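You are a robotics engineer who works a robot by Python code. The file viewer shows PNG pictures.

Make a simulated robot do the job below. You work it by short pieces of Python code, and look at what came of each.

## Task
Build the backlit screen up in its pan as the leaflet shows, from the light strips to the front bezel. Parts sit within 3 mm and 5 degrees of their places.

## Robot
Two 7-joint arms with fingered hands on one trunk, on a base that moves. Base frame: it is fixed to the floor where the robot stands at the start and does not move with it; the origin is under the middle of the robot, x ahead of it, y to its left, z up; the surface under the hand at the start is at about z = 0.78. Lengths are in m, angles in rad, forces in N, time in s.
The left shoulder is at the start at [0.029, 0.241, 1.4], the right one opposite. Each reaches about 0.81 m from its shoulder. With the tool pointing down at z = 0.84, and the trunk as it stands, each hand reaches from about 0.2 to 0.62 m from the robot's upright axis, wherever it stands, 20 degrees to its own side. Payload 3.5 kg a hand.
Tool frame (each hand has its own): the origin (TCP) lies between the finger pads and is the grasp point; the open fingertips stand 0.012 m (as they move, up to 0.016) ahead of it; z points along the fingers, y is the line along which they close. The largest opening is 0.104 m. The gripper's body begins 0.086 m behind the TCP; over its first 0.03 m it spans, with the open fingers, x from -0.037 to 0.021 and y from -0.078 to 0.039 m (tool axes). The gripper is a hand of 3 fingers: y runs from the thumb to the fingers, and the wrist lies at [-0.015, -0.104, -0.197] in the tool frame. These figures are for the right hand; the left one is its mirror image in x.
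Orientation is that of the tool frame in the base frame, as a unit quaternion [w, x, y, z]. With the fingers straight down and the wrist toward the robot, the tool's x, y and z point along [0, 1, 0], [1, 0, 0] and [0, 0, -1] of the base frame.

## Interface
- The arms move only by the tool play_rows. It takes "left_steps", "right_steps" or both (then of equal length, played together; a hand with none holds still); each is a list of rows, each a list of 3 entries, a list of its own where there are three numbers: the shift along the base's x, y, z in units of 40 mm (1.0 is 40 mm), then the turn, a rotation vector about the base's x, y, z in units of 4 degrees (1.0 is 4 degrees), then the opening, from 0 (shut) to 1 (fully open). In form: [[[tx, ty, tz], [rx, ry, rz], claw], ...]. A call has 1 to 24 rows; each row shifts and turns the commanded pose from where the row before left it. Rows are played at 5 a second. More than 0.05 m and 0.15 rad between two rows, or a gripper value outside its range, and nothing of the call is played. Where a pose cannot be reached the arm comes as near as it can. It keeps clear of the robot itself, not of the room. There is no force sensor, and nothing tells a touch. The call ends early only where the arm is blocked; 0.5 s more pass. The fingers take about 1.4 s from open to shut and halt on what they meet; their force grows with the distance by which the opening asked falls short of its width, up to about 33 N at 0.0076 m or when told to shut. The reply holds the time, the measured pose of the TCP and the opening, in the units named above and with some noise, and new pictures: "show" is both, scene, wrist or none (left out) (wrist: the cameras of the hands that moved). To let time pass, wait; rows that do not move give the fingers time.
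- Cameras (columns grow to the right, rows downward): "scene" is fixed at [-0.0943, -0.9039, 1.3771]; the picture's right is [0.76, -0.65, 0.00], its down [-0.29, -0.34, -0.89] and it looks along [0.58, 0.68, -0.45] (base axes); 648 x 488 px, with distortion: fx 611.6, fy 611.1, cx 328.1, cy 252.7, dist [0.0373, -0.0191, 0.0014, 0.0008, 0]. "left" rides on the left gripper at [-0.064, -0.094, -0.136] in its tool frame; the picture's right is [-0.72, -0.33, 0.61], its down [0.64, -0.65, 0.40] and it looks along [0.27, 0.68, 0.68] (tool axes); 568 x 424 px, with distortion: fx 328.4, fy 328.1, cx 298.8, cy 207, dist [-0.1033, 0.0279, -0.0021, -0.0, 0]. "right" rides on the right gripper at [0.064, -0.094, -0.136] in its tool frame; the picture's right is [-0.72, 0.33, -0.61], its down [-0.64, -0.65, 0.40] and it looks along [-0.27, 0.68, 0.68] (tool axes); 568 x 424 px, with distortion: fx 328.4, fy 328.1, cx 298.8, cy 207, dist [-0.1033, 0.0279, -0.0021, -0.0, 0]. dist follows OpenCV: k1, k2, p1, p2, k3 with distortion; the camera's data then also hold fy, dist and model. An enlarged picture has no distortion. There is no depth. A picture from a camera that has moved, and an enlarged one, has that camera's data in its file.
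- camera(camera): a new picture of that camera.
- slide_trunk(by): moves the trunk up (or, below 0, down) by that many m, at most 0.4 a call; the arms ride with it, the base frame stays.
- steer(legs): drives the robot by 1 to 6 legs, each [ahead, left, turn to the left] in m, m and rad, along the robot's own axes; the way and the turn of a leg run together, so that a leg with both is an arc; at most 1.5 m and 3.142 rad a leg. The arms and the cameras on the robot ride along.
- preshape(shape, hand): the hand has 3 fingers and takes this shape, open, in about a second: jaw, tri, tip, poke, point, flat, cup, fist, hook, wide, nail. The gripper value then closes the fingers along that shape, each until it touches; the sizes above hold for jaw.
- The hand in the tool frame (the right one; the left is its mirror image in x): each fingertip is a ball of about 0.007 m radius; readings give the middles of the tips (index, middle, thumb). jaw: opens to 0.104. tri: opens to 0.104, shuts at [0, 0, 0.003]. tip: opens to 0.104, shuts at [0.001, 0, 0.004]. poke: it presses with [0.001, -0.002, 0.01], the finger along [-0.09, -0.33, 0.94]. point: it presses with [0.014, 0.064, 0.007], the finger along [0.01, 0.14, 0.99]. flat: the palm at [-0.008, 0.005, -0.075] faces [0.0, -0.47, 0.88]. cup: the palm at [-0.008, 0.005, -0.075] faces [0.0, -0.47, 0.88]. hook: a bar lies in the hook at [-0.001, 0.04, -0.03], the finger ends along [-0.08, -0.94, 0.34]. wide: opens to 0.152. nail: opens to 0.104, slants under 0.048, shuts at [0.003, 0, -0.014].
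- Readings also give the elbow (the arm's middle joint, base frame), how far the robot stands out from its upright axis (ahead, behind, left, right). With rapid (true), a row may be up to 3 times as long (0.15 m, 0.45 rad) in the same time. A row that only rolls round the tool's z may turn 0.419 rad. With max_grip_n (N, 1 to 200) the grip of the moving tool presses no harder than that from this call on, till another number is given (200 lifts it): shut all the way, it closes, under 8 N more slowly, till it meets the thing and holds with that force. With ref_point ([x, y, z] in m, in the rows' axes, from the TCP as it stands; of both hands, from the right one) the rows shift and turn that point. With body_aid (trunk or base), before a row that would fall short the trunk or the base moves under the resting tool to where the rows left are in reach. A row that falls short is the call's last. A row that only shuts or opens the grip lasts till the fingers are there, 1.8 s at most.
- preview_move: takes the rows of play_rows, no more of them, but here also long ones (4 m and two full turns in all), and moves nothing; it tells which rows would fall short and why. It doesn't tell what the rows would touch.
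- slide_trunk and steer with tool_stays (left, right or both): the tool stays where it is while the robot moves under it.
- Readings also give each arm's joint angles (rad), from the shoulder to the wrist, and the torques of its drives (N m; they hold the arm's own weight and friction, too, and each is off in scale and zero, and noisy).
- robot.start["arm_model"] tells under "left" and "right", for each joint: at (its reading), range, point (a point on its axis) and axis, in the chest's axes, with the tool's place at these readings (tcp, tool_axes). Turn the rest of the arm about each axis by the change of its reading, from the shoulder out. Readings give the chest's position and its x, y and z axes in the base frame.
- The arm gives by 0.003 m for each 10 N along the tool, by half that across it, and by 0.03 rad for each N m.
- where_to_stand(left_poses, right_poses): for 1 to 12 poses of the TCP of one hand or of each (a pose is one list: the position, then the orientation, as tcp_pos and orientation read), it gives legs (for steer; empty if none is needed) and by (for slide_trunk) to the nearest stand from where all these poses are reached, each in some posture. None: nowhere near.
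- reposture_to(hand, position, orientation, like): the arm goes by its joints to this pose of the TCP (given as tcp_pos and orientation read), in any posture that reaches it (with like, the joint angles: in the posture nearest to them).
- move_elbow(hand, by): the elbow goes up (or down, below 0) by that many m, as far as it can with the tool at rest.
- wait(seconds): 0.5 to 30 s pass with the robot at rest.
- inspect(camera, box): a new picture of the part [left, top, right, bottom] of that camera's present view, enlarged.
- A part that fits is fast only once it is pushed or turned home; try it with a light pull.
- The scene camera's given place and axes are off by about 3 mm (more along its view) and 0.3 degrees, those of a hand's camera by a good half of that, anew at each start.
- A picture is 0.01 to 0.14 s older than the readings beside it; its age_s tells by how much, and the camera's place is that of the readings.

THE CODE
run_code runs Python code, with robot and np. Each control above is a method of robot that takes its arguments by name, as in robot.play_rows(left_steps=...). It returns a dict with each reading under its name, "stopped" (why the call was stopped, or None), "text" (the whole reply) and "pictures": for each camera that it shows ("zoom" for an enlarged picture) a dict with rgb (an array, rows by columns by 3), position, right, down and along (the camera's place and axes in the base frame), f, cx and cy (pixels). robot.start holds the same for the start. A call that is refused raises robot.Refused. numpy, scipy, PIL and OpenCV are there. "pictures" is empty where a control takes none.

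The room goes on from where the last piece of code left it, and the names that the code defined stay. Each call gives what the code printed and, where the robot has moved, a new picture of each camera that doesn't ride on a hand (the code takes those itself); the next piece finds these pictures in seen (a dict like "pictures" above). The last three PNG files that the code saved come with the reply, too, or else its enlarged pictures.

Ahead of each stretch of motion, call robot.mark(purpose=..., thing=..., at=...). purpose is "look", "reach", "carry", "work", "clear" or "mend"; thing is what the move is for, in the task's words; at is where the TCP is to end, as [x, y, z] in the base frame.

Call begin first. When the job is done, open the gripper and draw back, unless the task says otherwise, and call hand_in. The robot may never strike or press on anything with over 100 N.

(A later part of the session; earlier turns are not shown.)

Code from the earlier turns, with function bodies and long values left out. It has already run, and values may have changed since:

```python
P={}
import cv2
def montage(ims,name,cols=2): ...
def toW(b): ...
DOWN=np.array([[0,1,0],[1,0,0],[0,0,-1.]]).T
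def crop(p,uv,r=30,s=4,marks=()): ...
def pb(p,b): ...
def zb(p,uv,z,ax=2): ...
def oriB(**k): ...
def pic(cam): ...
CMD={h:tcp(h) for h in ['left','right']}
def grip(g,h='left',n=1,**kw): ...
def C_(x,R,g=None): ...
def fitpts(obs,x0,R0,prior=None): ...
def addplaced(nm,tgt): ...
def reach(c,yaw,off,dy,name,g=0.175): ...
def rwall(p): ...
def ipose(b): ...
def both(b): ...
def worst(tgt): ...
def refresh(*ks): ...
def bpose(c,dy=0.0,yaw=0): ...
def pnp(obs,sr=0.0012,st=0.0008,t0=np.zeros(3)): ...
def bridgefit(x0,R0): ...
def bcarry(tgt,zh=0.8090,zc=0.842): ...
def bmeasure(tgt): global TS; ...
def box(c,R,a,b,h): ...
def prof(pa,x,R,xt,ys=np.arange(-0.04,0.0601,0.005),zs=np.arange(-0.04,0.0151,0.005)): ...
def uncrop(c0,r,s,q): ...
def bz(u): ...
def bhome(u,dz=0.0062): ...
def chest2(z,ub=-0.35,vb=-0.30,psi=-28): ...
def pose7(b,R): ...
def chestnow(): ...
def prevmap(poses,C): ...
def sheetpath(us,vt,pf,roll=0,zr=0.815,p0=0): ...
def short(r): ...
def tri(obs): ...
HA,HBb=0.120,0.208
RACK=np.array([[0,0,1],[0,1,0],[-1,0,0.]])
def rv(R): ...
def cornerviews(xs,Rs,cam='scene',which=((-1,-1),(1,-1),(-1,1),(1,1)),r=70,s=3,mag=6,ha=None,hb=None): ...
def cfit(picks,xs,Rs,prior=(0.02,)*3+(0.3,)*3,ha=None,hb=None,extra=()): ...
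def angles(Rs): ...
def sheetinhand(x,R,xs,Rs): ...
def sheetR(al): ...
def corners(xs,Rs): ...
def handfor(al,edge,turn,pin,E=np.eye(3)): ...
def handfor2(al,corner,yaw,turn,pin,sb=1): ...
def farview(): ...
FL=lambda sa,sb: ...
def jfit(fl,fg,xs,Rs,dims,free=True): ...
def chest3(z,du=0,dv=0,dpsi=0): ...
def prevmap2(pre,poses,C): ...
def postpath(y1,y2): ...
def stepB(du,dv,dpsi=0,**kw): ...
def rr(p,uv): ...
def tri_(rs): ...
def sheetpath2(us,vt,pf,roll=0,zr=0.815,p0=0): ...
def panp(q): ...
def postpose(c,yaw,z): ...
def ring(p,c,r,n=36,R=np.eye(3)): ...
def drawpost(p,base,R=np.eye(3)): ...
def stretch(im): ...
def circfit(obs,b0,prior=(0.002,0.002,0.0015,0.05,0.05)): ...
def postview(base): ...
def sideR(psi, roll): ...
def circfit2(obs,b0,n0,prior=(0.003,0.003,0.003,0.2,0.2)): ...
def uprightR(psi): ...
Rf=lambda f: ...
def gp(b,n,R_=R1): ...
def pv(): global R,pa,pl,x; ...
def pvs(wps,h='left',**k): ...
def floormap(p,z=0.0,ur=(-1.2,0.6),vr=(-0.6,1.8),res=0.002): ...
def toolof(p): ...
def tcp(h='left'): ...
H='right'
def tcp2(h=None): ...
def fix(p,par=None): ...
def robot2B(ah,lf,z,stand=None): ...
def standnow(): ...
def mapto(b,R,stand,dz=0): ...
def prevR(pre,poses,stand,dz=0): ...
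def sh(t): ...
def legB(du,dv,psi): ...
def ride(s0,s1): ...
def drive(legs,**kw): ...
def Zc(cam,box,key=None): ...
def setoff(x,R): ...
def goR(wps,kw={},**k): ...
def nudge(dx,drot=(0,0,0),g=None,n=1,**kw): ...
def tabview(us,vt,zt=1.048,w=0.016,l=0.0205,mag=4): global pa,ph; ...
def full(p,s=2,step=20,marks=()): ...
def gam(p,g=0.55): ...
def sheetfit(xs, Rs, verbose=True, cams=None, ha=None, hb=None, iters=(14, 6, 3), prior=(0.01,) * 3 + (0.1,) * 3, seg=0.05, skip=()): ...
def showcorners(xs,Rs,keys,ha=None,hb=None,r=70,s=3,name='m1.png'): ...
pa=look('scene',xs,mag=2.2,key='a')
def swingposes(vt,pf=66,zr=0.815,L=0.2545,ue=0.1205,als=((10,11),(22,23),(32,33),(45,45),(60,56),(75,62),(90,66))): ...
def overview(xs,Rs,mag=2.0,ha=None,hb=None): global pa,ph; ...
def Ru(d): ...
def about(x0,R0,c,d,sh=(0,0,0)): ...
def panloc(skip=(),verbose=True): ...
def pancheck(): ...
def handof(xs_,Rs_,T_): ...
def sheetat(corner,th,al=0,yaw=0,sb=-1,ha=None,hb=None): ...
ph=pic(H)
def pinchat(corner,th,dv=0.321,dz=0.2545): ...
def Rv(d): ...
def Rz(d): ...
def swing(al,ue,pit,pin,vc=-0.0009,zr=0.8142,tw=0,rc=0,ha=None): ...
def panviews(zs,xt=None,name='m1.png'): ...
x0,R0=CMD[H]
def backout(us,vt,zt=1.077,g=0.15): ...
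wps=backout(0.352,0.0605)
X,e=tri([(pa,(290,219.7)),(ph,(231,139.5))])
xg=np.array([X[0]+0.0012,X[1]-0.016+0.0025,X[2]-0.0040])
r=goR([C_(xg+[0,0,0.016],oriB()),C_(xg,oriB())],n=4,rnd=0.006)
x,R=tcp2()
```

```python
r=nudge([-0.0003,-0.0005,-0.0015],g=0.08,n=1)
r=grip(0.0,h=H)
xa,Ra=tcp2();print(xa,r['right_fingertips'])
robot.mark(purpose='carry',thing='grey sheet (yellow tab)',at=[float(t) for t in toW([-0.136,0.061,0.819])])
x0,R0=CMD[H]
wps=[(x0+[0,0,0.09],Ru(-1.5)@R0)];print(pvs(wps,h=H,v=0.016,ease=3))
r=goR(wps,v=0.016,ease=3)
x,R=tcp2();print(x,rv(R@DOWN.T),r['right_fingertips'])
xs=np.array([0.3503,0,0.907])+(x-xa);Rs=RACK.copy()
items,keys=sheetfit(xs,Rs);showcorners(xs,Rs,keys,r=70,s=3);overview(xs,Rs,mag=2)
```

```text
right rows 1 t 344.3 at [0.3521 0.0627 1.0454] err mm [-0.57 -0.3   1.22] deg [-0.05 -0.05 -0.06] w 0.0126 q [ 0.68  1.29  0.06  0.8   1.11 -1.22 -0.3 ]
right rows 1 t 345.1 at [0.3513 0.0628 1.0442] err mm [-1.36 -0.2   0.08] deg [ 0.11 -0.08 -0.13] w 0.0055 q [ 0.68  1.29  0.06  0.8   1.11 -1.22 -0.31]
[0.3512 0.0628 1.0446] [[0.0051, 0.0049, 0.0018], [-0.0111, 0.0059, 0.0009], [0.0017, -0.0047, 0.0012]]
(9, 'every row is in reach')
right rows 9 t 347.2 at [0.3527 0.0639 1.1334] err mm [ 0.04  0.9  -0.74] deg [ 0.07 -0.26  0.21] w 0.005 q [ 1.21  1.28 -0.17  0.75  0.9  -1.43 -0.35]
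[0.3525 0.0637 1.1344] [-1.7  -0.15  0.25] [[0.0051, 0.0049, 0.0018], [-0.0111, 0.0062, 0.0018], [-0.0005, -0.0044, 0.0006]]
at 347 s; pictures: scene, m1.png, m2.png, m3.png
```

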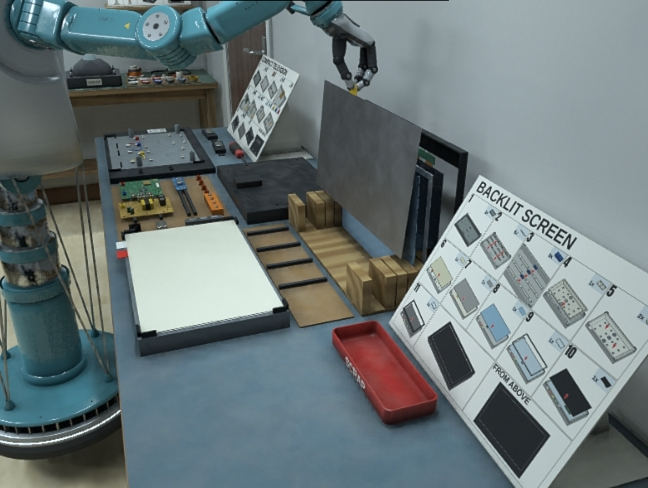

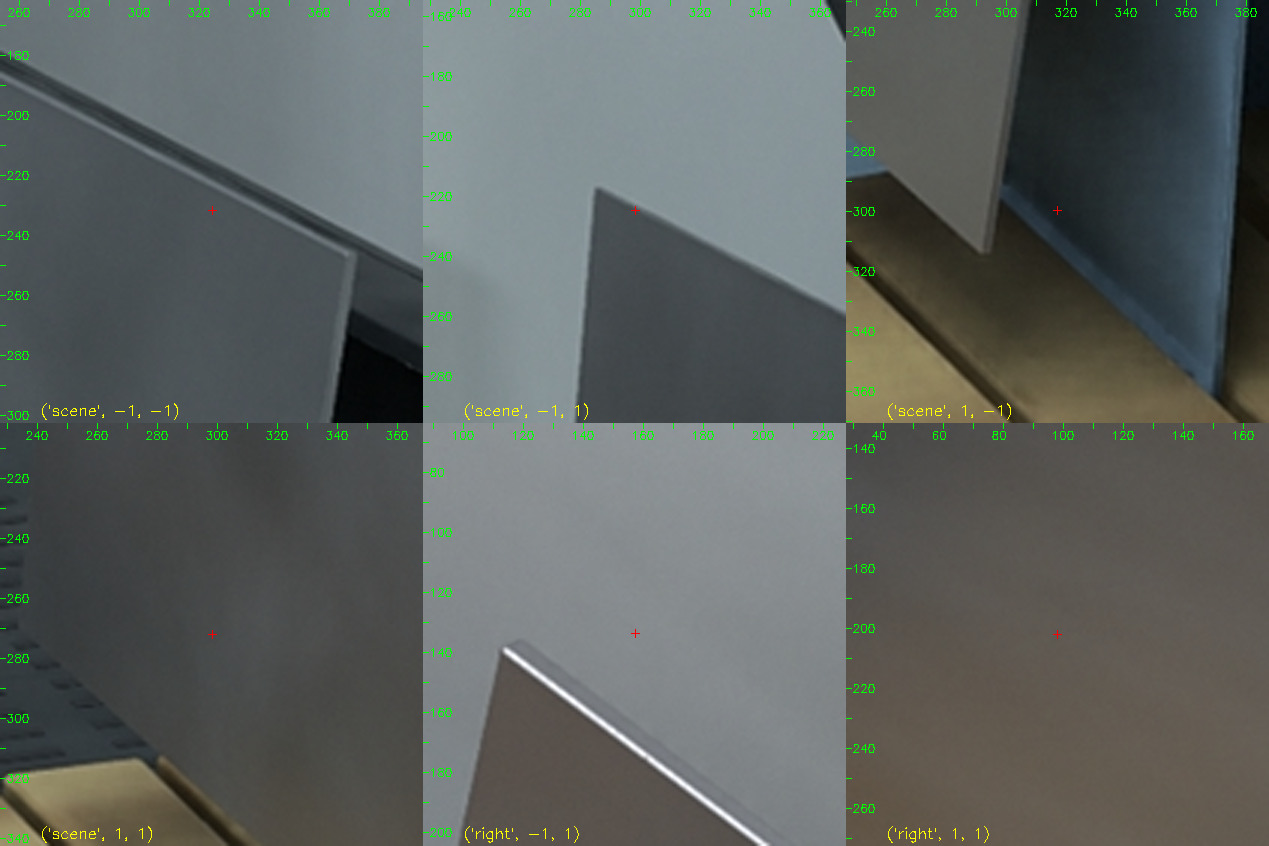

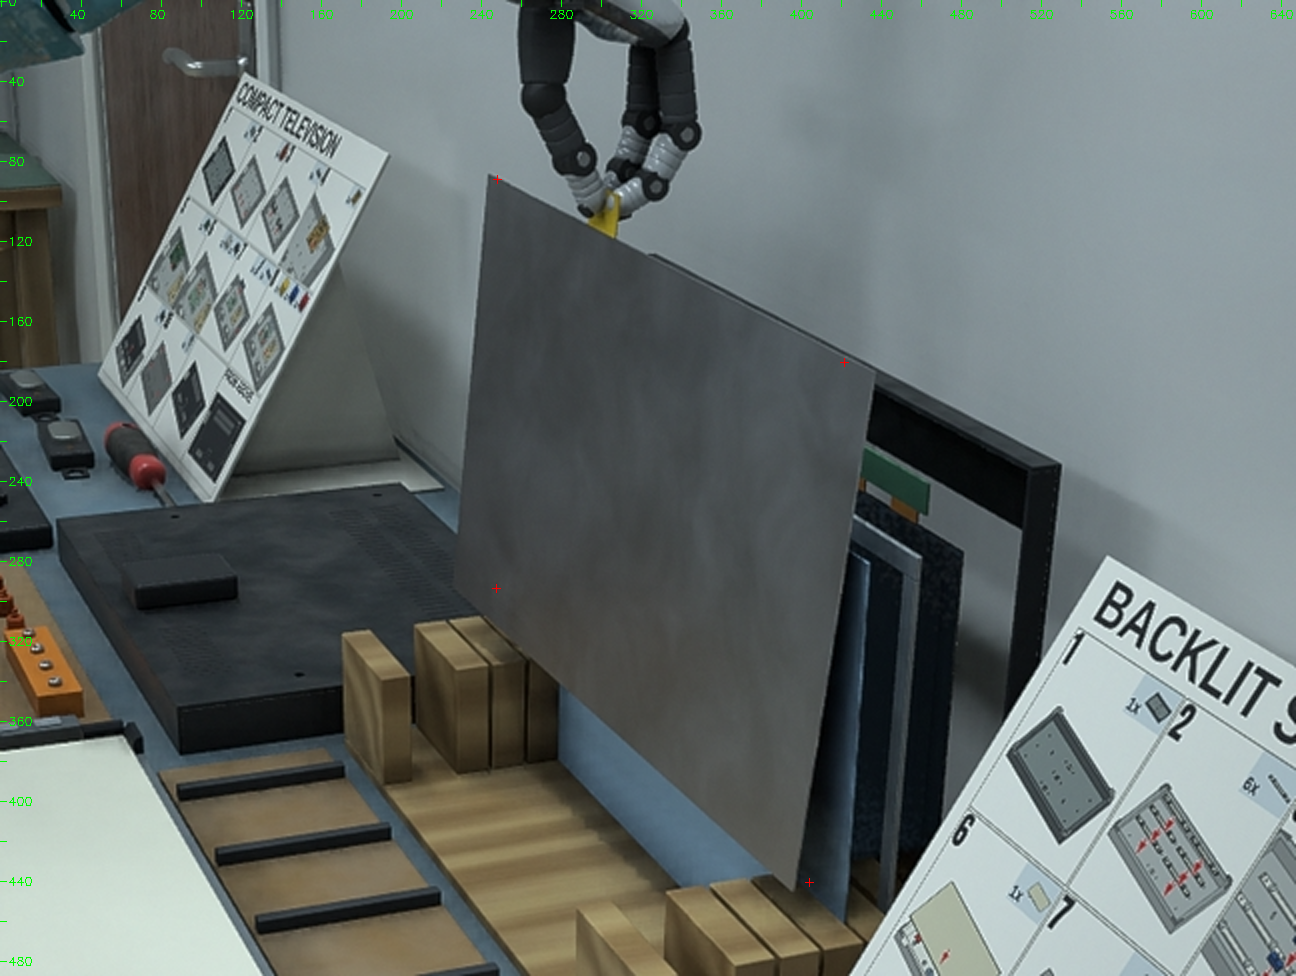

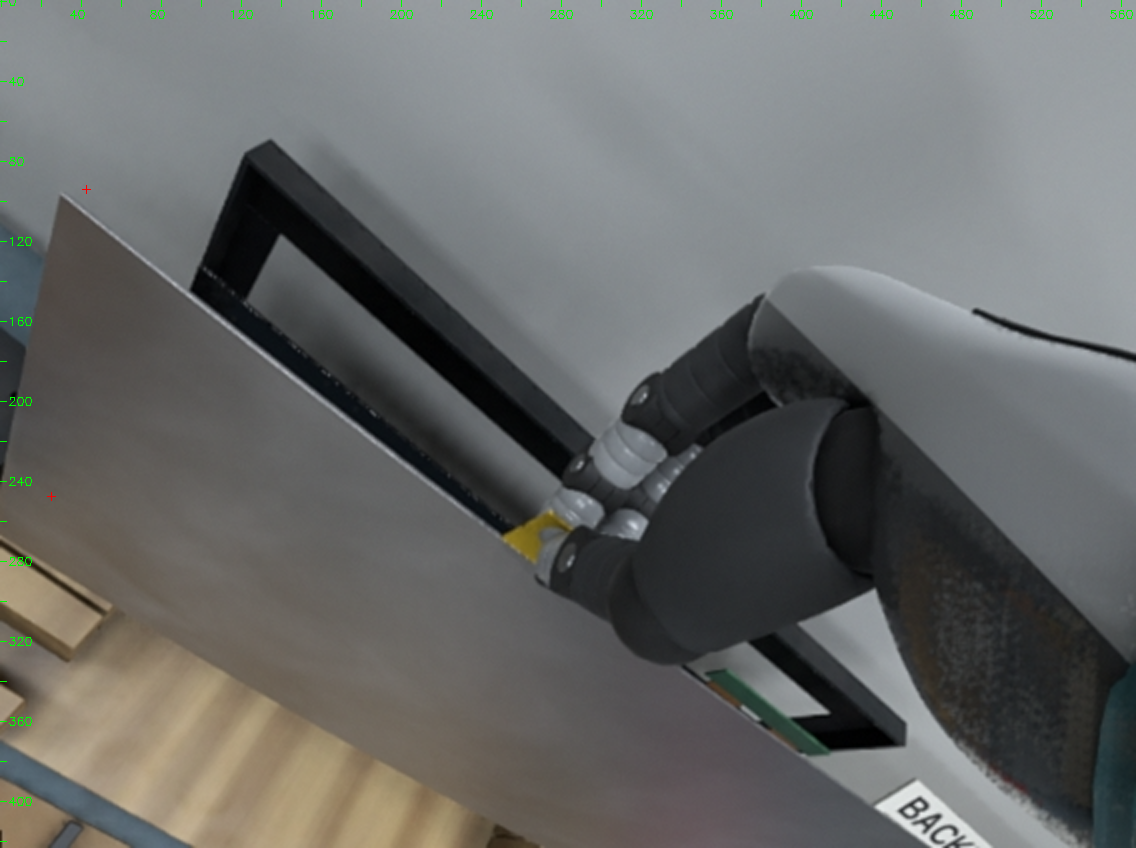

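```python
picks={('scene',-1,-1):(369.5,247),('scene',-1,1):(284.7,217.3),('scene',1,-1):(292.5,314),('right',-1,1):(252.5,139.7)}
xs,Rs=cfit(picks,xs,Rs);T_=sheetinhand(x,R,xs,Rs);corners(xs,Rs)
tabview(x[0],x[1],zt=x[2]+0.004,mag=5)
```

```text
fit res mm [0.27 6.36 0.44 6.32]
sheet [ 0.3449 -0.0061  1.    ] (np.float64(-4.63), array([ 1.4 , -0.02,  1.69])) pinch in sheet mm [-129.6   72.6   -0.7] turn in hand [3.04 4.73 1.56]
(-1, -1) [ 0.3607 -0.2166  1.1145]
(1, -1) [ 0.3413 -0.2113  0.8753]
(-1, 1) [0.3484 0.1991 1.1247]
(1, 1) [0.3291 0.2044 0.8855]
at 347 s; pictures: m1.png
```

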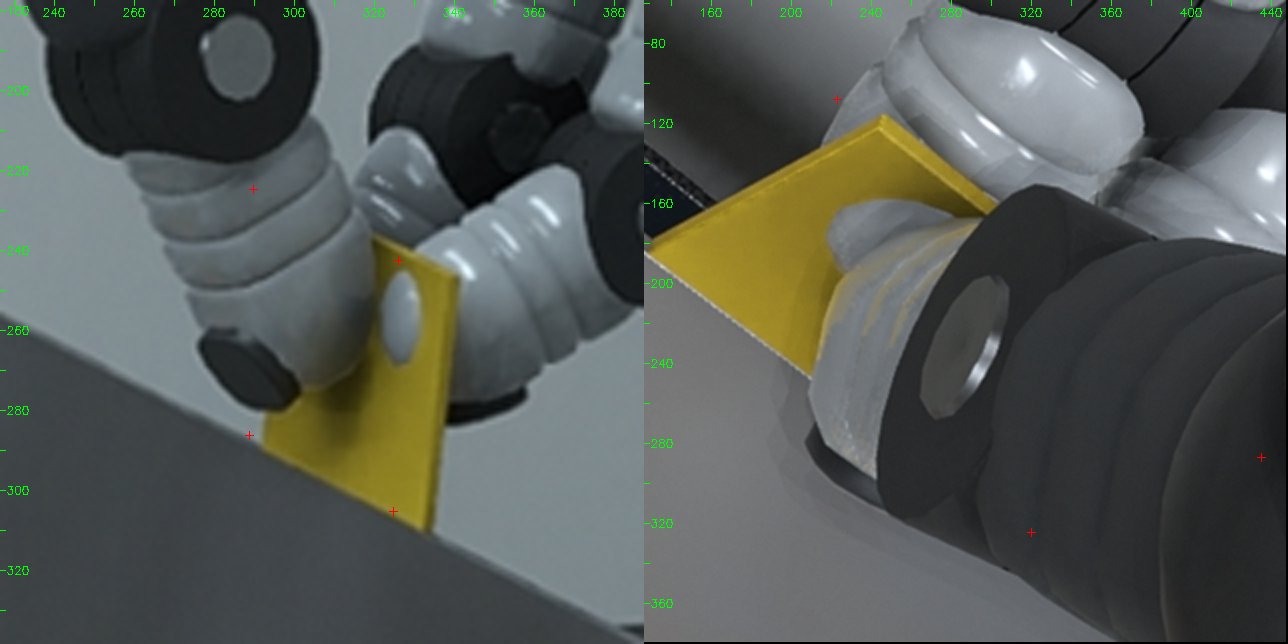

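```python
MP={}
def showcorners(xs,Rs,keys,ha=None,hb=None,r=50,s=4,name='m1.png',g=0.8):
    ha=ha or HA;hb=hb or HBb;ims=[];MP.clear();MP['w']=(2*r+1)*s;MP['r']=r;MP['s']=s;MP['k']=[]
    for k in keys:
        c=xs+Rs@[k[1]*ha,k[2]*hb,0];uv=pb(P[k],c);im=crop(gam(P[k],g),uv,r,s,[uv]).copy();cv2.putText(im,str(k),(10,im.shape[0]-8),0,0.5,(255,0,255),1);ims.append(im);MP['k'].append((k,P[k],np.round(uv)))
    montage(ims,name,cols=3)
def Mp(px,py,c=0.0,ha=None,hb=None):
    w=MP['w'];i=int(py//w)*3+int(px//w);k,p,c0=MP['k'][i];uv=c0+(np.array([px%w,py%w])+0.5)/MP['s']-0.5-MP['r']
    return (p,uv,[k[1]*(ha or HA),k[2]*(hb or HBb),c])
def mfit(obs,xs,Rs,prior=(0.02,)*3+(0.3,)*3):
    xs,Rs=fitpts(obs,xs,Rs,prior=list(prior));T=sheetinhand(x,R,xs,Rs);corners(xs,Rs);return xs,Rs,T
obs=[(P[k],np.array(uv,float),[k[1]*HA,k[2]*HBb,0]) for k,uv in picks.items() if k[0]=='scene']+[(pic(H),np.array((31,97.5)),[-HA,HBb,0])]
xs,Rs,T_=mfit(obs,xs,Rs)
items,keys=sheetfit(xs,Rs);showcorners(xs,Rs,keys)
```

```text
fit res mm [0.38 0.61 0.62 0.62]
sheet [0.3454 0.0025 0.9959] (np.float64(-4.9), array([ 1.21, -0.02,  2.85])) pinch in sheet mm [-134.2   63.5   -1.2] turn in hand [2.8  4.98 2.71]
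(-1, -1) [ 0.3659 -0.2072  1.111 ]
(1, -1) [ 0.3454 -0.2032  0.8719]
(-1, 1) [0.3453 0.2082 1.1198]
(1, 1) [0.3248 0.2122 0.8807]
at 347 s; pictures: m1.png
```

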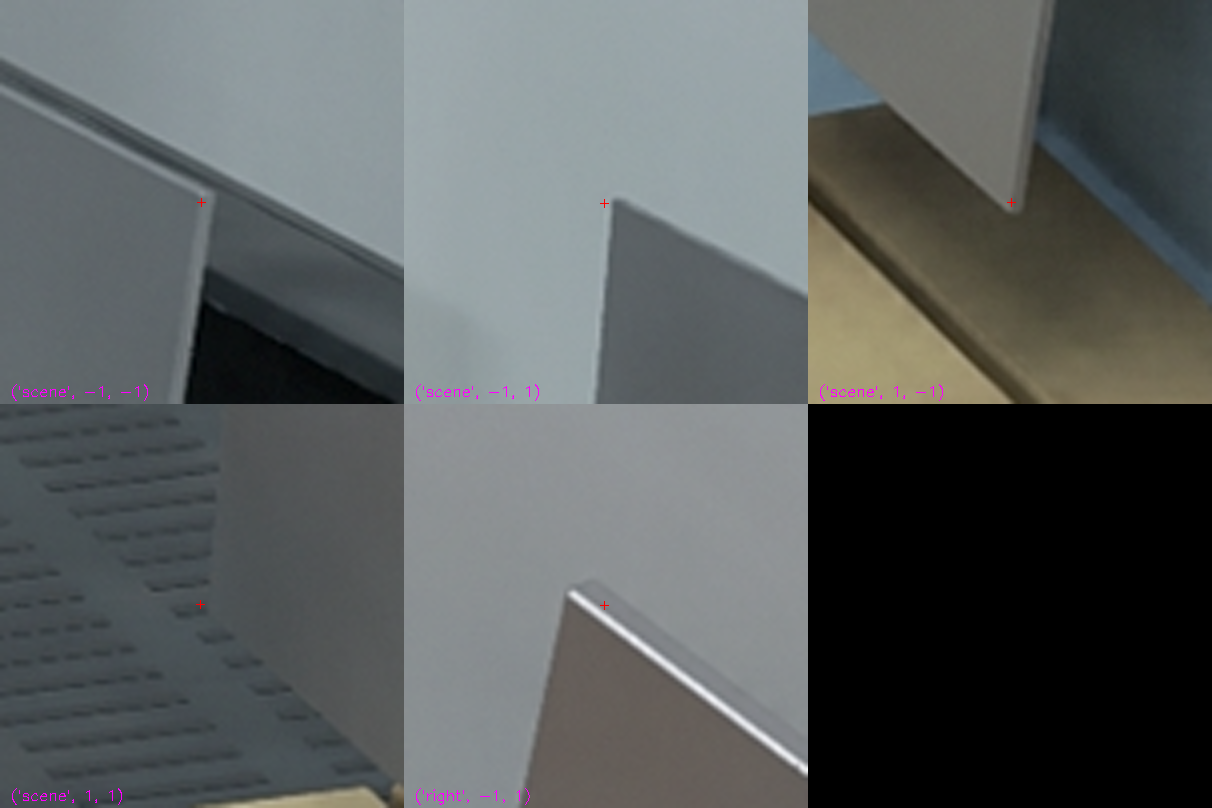

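```python
xs,Rs,T_=mfit([Mp(204,197),Mp(612,200),Mp(1014,213),Mp(208,612),Mp(567,593)],xs,Rs)
setoff(x,R);x0,R0=CMD[H]
xs_,Rs_=sheetat([0.1135,-0.2088,0.829],1.2,al=1.0);xh,Rh=handof(xs_,Rs_,T_);print(xh,rv(Rh@DOWN.T))
wps=[(np.array([0.21,xh[1],x0[2]+0.002]),C_(xh,Rh)[1]),C_(xh,Rh)]
print(pvs(wps,h=H,v=0.022,rnd=0.04,ease=3))
r=goR(wps,v=0.022,rnd=0.04,ease=3)
x,R=tcp2();print(x,rv(R@DOWN.T),r['right_fingertips'])
xs,Rs=x+R@T_[0],R@T_[1];corners(xs,Rs)
items,keys=sheetfit(xs,Rs);showcorners(xs,Rs,keys);overview(xs,Rs,mag=1.8)
```

```text
fit res mm [0.48 0.83 0.82 0.4  0.74]
sheet [0.3458 0.0031 0.9954] (np.float64(-4.84), array([ 1.17, -0.02,  2.82])) pinch in sheet mm [-134.6   62.8   -1.6] turn in hand [2.76 4.92 2.69]
(-1, -1) [ 0.3662 -0.2065  1.1108]
(1, -1) [ 0.346  -0.2027  0.8716]
(-1, 1) [0.3457 0.2089 1.1192]
(1, 1) [0.3255 0.2128 0.8801]
[0.107  0.0568 1.0926] [-1.54 -5.89 -2.75]
(15, 'every row is in reach')
right rows 15 t 350.7 at [0.1046 0.0563 1.0924] err mm [-2.56  0.24  0.06] deg [-0.16 -0.07  0.32] w 0.0049 q [-0.39  0.76  1.6   1.95  1.06 -1.79 -0.19]
[0.1053 0.0568 1.0926] [-1.77 -5.71 -2.64] [[0.0051, 0.0049, 0.0018], [-0.0107, 0.0068, 0.0024], [-0.0005, -0.0044, 0.0006]]
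(-1, -1) [ 0.108  -0.2139  1.07  ]
(1, -1) [ 0.1114 -0.2098  0.8301]
(-1, 1) [0.1072 0.2021 1.077 ]
(1, 1) [0.1106 0.2062 0.8371]
at 351 s; pictures: scene, m1.png, m2.png, m3.png
```

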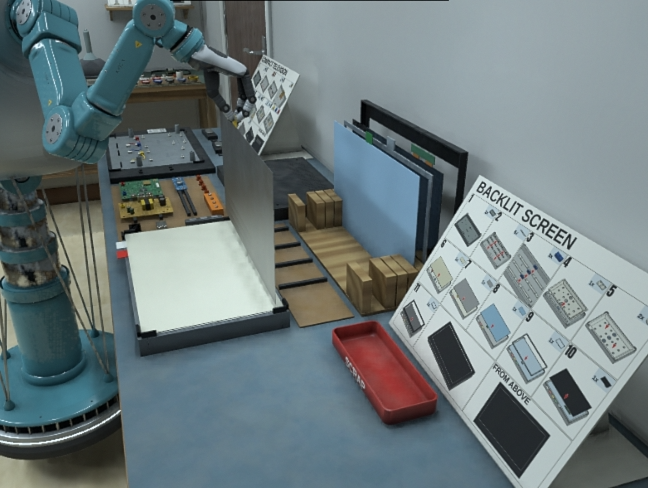

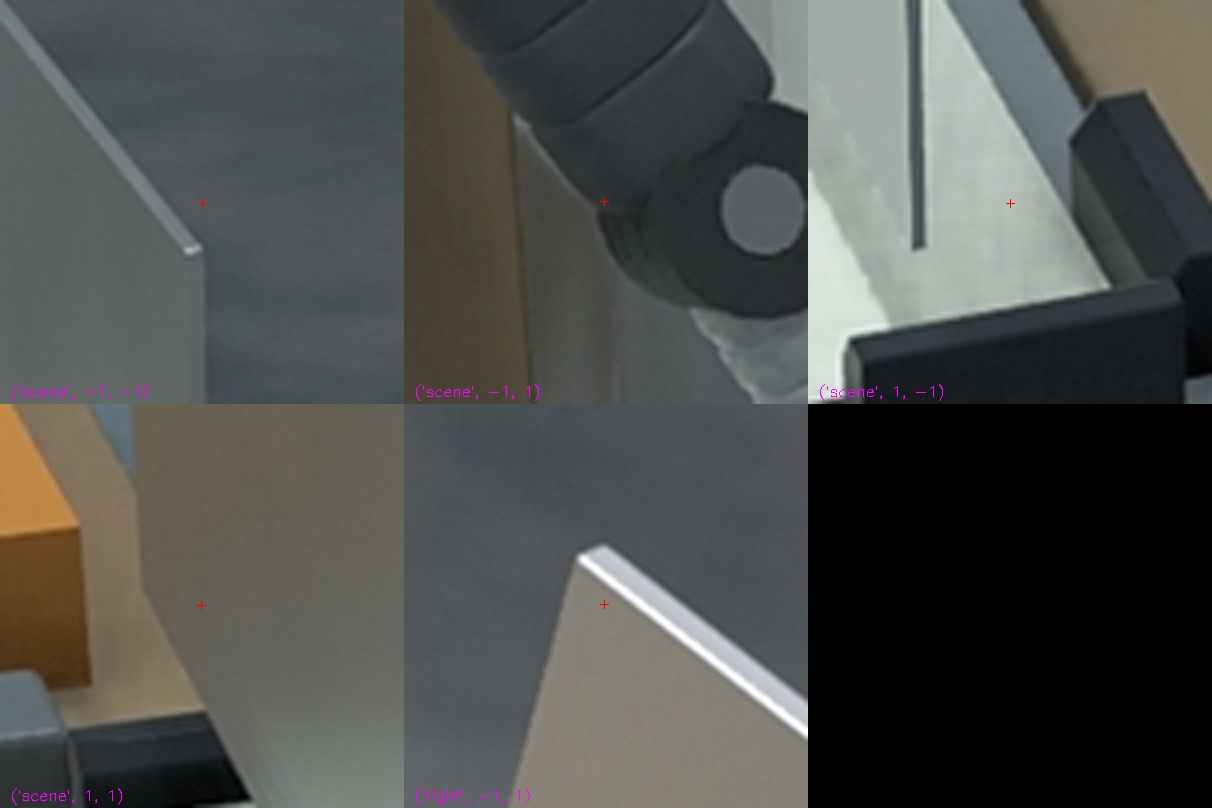

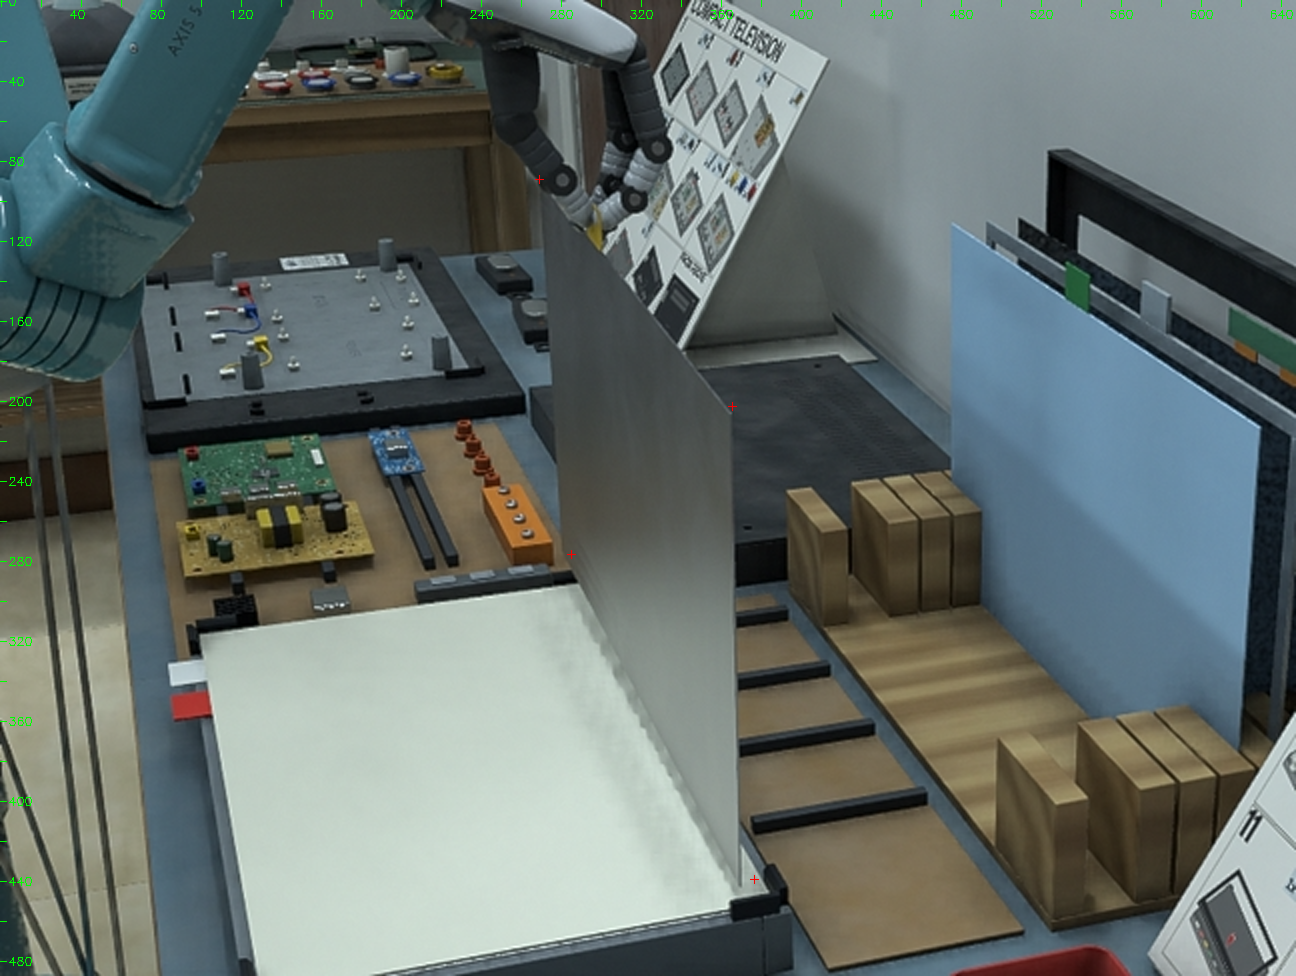

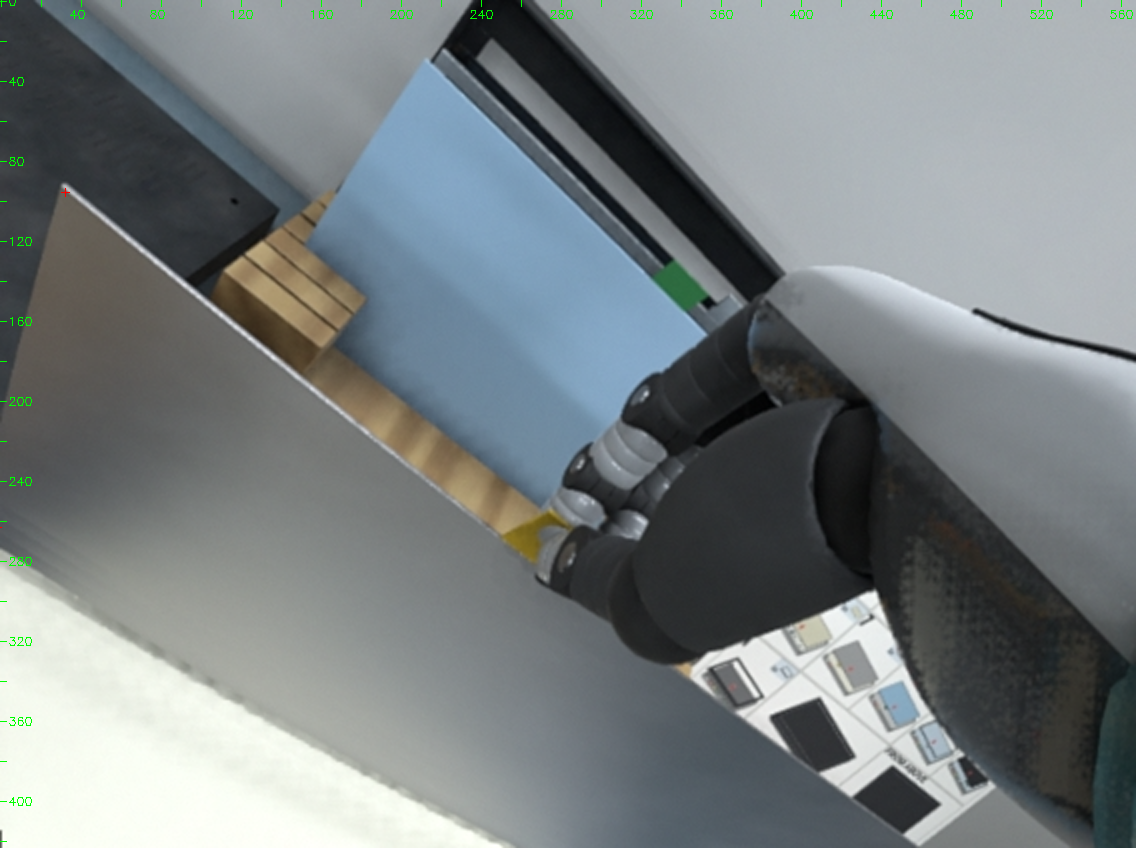

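```python
xs,Rs,T_=mfit([Mp(191,255),Mp(913,249),Mp(143,591),Mp(578,558)],xs,Rs)
```

```text
fit res mm [0.37 0.55 0.2  0.18]
sheet [ 0.1065 -0.0011  0.9517] (np.float64(-0.55), array([ 1.61,  0.  , -0.06])) pinch in sheet mm [-135.8   61.7   -2.2] turn in hand [3.36 6.29 2.51]
(-1, -1) [ 0.1074 -0.2124  1.0658]
(1, -1) [ 0.1051 -0.2057  0.8259]
(-1, 1) [0.1079 0.2034 1.0775]
(1, 1) [0.1056 0.2102 0.8376]
at 351 s; pictures: none, as the robot has not moved
```

```python
setoff(x,R)
def via(corner,th,al=0,sb=-1,**k):return C_(*handof(*sheetat(corner,th,al=al,sb=sb,**k),T_))
wps=[via([0.1125,-0.2087,0.8255],0.3,al=0.5),via([0.1135,-0.2089,0.8155],0.0,al=0.5)]
r=goR(wps,n=7,rnd=0.003)
x,R=tcp2();print(x,rv(R@DOWN.T),r['right_fingertips'])
xs,Rs=x+R@T_[0],R@T_[1];corners(xs,Rs)
items,keys=sheetfit(xs,Rs);showcorners(xs,Rs,keys)
```

```text
right rows 7 t 352.9 at [0.1112 0.06   1.0734] err mm [ 0.77 -0.23 -1.  ] deg [ 0.18 -0.38  0.27] w 0.0055 q [-0.44  0.7   1.56  1.98  1.06 -1.68 -0.18]
[0.1116 0.0598 1.0741] [-3.01 -7.1  -2.6 ] [[0.0051, 0.0049, 0.0018], [-0.0095, 0.0065, 0.0017], [0.0012, -0.004, -0.0001]]
(-1, -1) [ 0.1142 -0.21    1.0532]
(1, -1) [ 0.1176 -0.2086  0.8133]
(-1, 1) [0.1145 0.206  1.0557]
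(1, 1) [0.1179 0.2074 0.8157]
at 353 s; pictures: scene, m1.png
```

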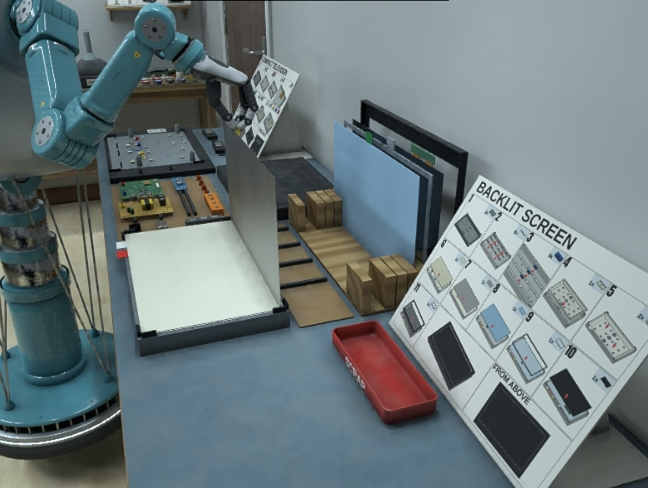

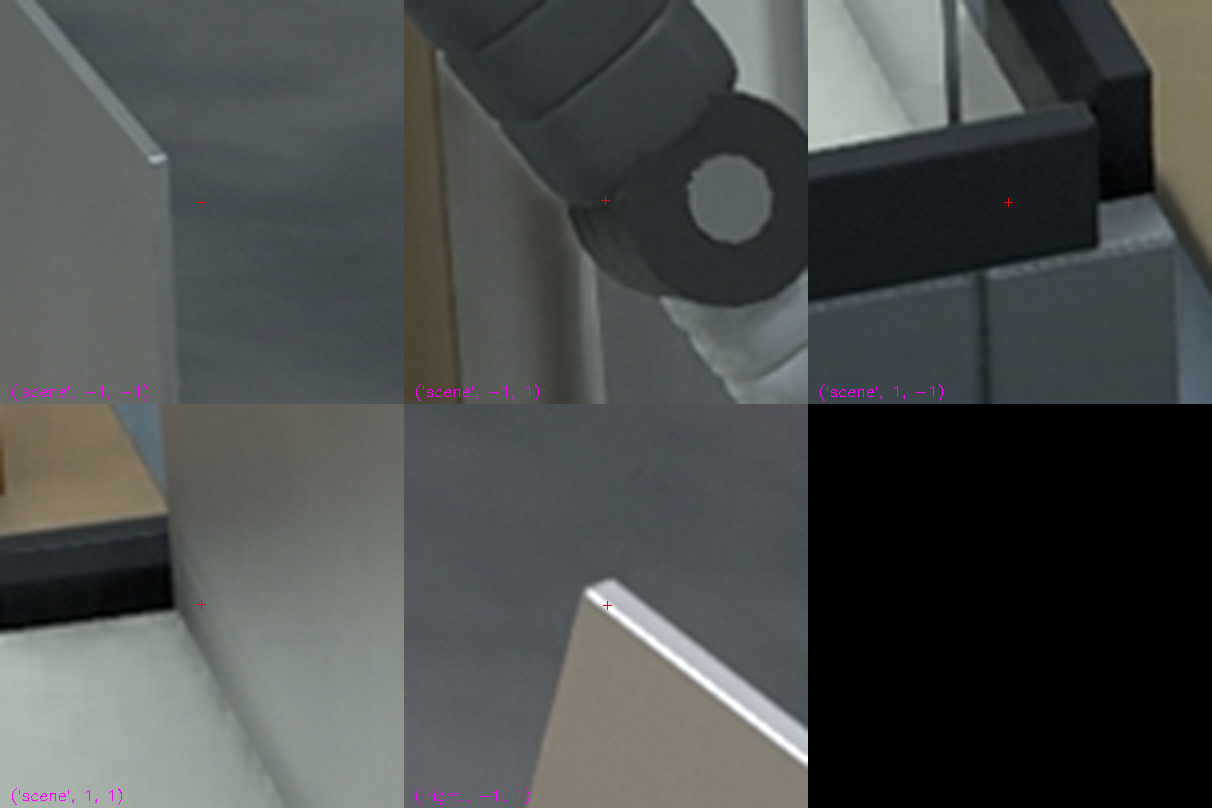

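```python
xs,Rs,T_=mfit([Mp(151,163),Mp(177,609),Mp(585,593)],xs,Rs)
p,uv,_=Mp(948,120);print('right edge low point',zb(p,uv,-0.2088,ax=1))
p,uv,_=Mp(177,609);print('left corner on seat',zb(p,uv,0.8161))
tabview(x[0],x[1],zt=x[2]+0.004,mag=5)
```

```text
fit res mm [0. 0. 0.]
sheet [ 0.1131 -0.0017  0.9362] (np.float64(0.3), array([-0.01, -0.  , -0.42])) pinch in sheet mm [-134.4   61.2   -0.9] turn in hand [2.97 6.81 2.18]
(-1, -1) [ 0.111  -0.2096  1.0562]
(1, -1) [ 0.1122 -0.2097  0.8162]
(-1, 1) [0.114  0.2064 1.0561]
(1, 1) [0.1153 0.2063 0.8161]
right edge low point [ 0.1132 -0.2088  0.8213]
left corner on seat [0.1153 0.2064 0.8161]
at 353 s; pictures: m1.png
```

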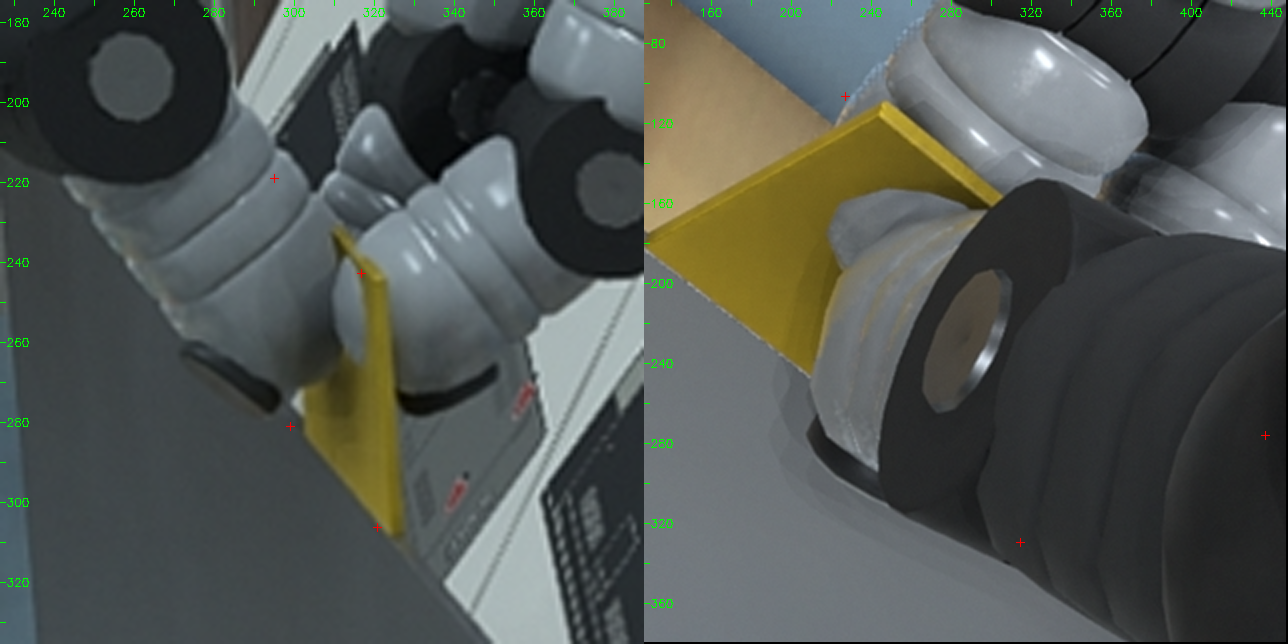

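```python
robot.mark(purpose='mend',thing='grey sheet (yellow tab)',at=[float(t) for t in toW(x-[0,0,0.0025])])
setoff(x,R)
r=grip(0.045,h=H);print(r['right_fingertips'])
pin=np.array([-0.1330,0.0612,0.0005])
xh,Rh=swing(0.5,0.1138,3,pin,vc=-0.0012,zr=0.8161);print(xh,x)
r=goR([C_(xh,Rh)],n=2)
r=grip(0.0,h=H)
x,R=tcp2();print(x,rv(R@DOWN.T),r['right_fingertips'])
items,keys=sheetfit(xs,Rs);tabview(x[0],x[1],zt=x[2]+0.004,mag=5);showcorners(xs,Rs,keys,name='m2.png')
```

```text
right rows 1 t 353.5 at [0.1109 0.0599 1.0733] err mm [ 0.43 -0.42 -1.09] deg [ 0.16 -0.37  0.24] w 0.0061 q [-0.44  0.7   1.56  1.98  1.06 -1.68 -0.18]
[[0.0052, 0.006, 0.0025], [-0.0098, 0.0068, 0.0019], [0.0017, -0.0066, 0.0013]]
[0.1119 0.06   1.0726] [0.1116 0.0598 1.0741]
right rows 2 t 354.4 at [0.109  0.0595 1.0721] err mm [-1.82 -1.07 -0.84] deg [ 0.14 -0.3   0.1 ] w 0.0074 q [-0.45  0.76  1.56  1.89  1.11 -1.73 -0.2 ]
right rows 1 t 355.1 at [0.1089 0.0595 1.0723] err mm [-1.92 -1.06 -0.67] deg [ 0.12 -0.38  0.06] w 0.0042 q [-0.45  0.76  1.56  1.9   1.11 -1.73 -0.2 ]
[0.1092 0.0597 1.0728] [-0.07 -3.   -0.21] [[0.0059, 0.0047, 0.0035], [-0.0108, 0.007, 0.0022], [0.0002, -0.0041, -0.0004]]
at 355 s; pictures: scene, m1.png, m2.png
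```

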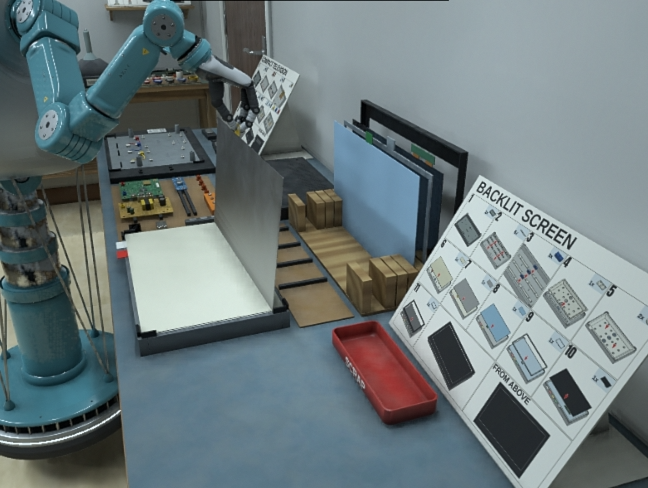

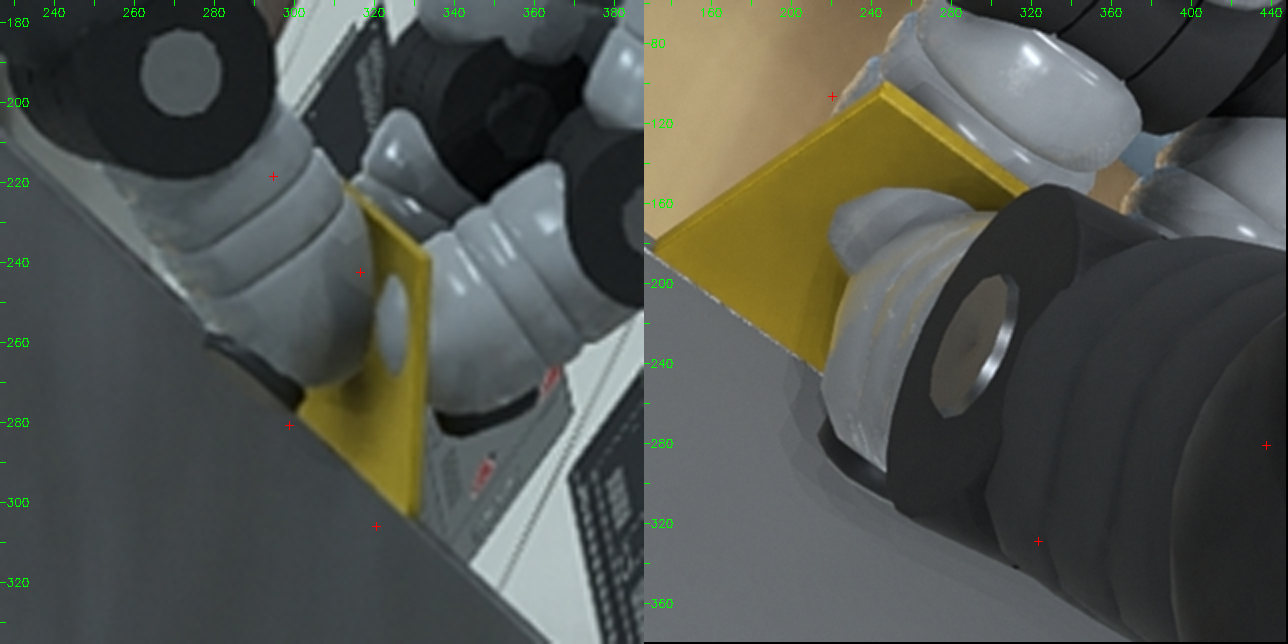

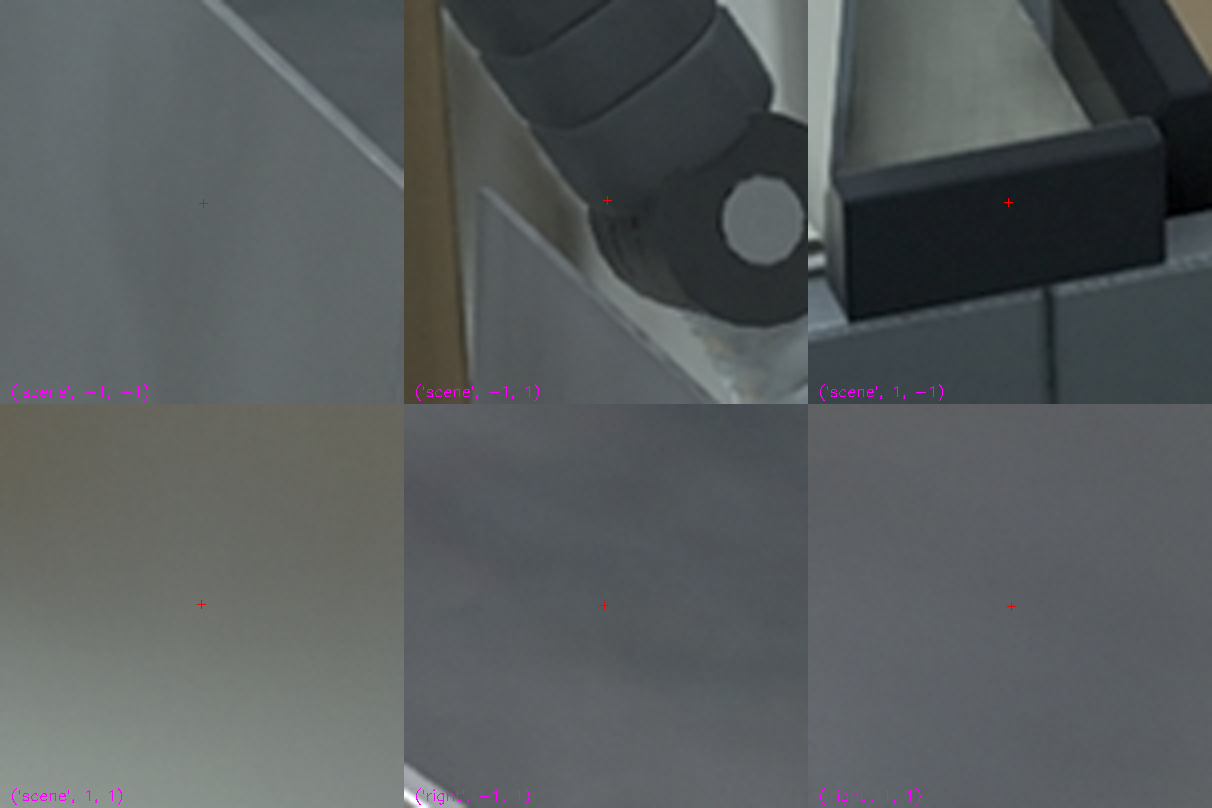

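```python
overview(xs,Rs,mag=1.8)
```

```text
at 355 s; pictures: m2.png, m3.png
```

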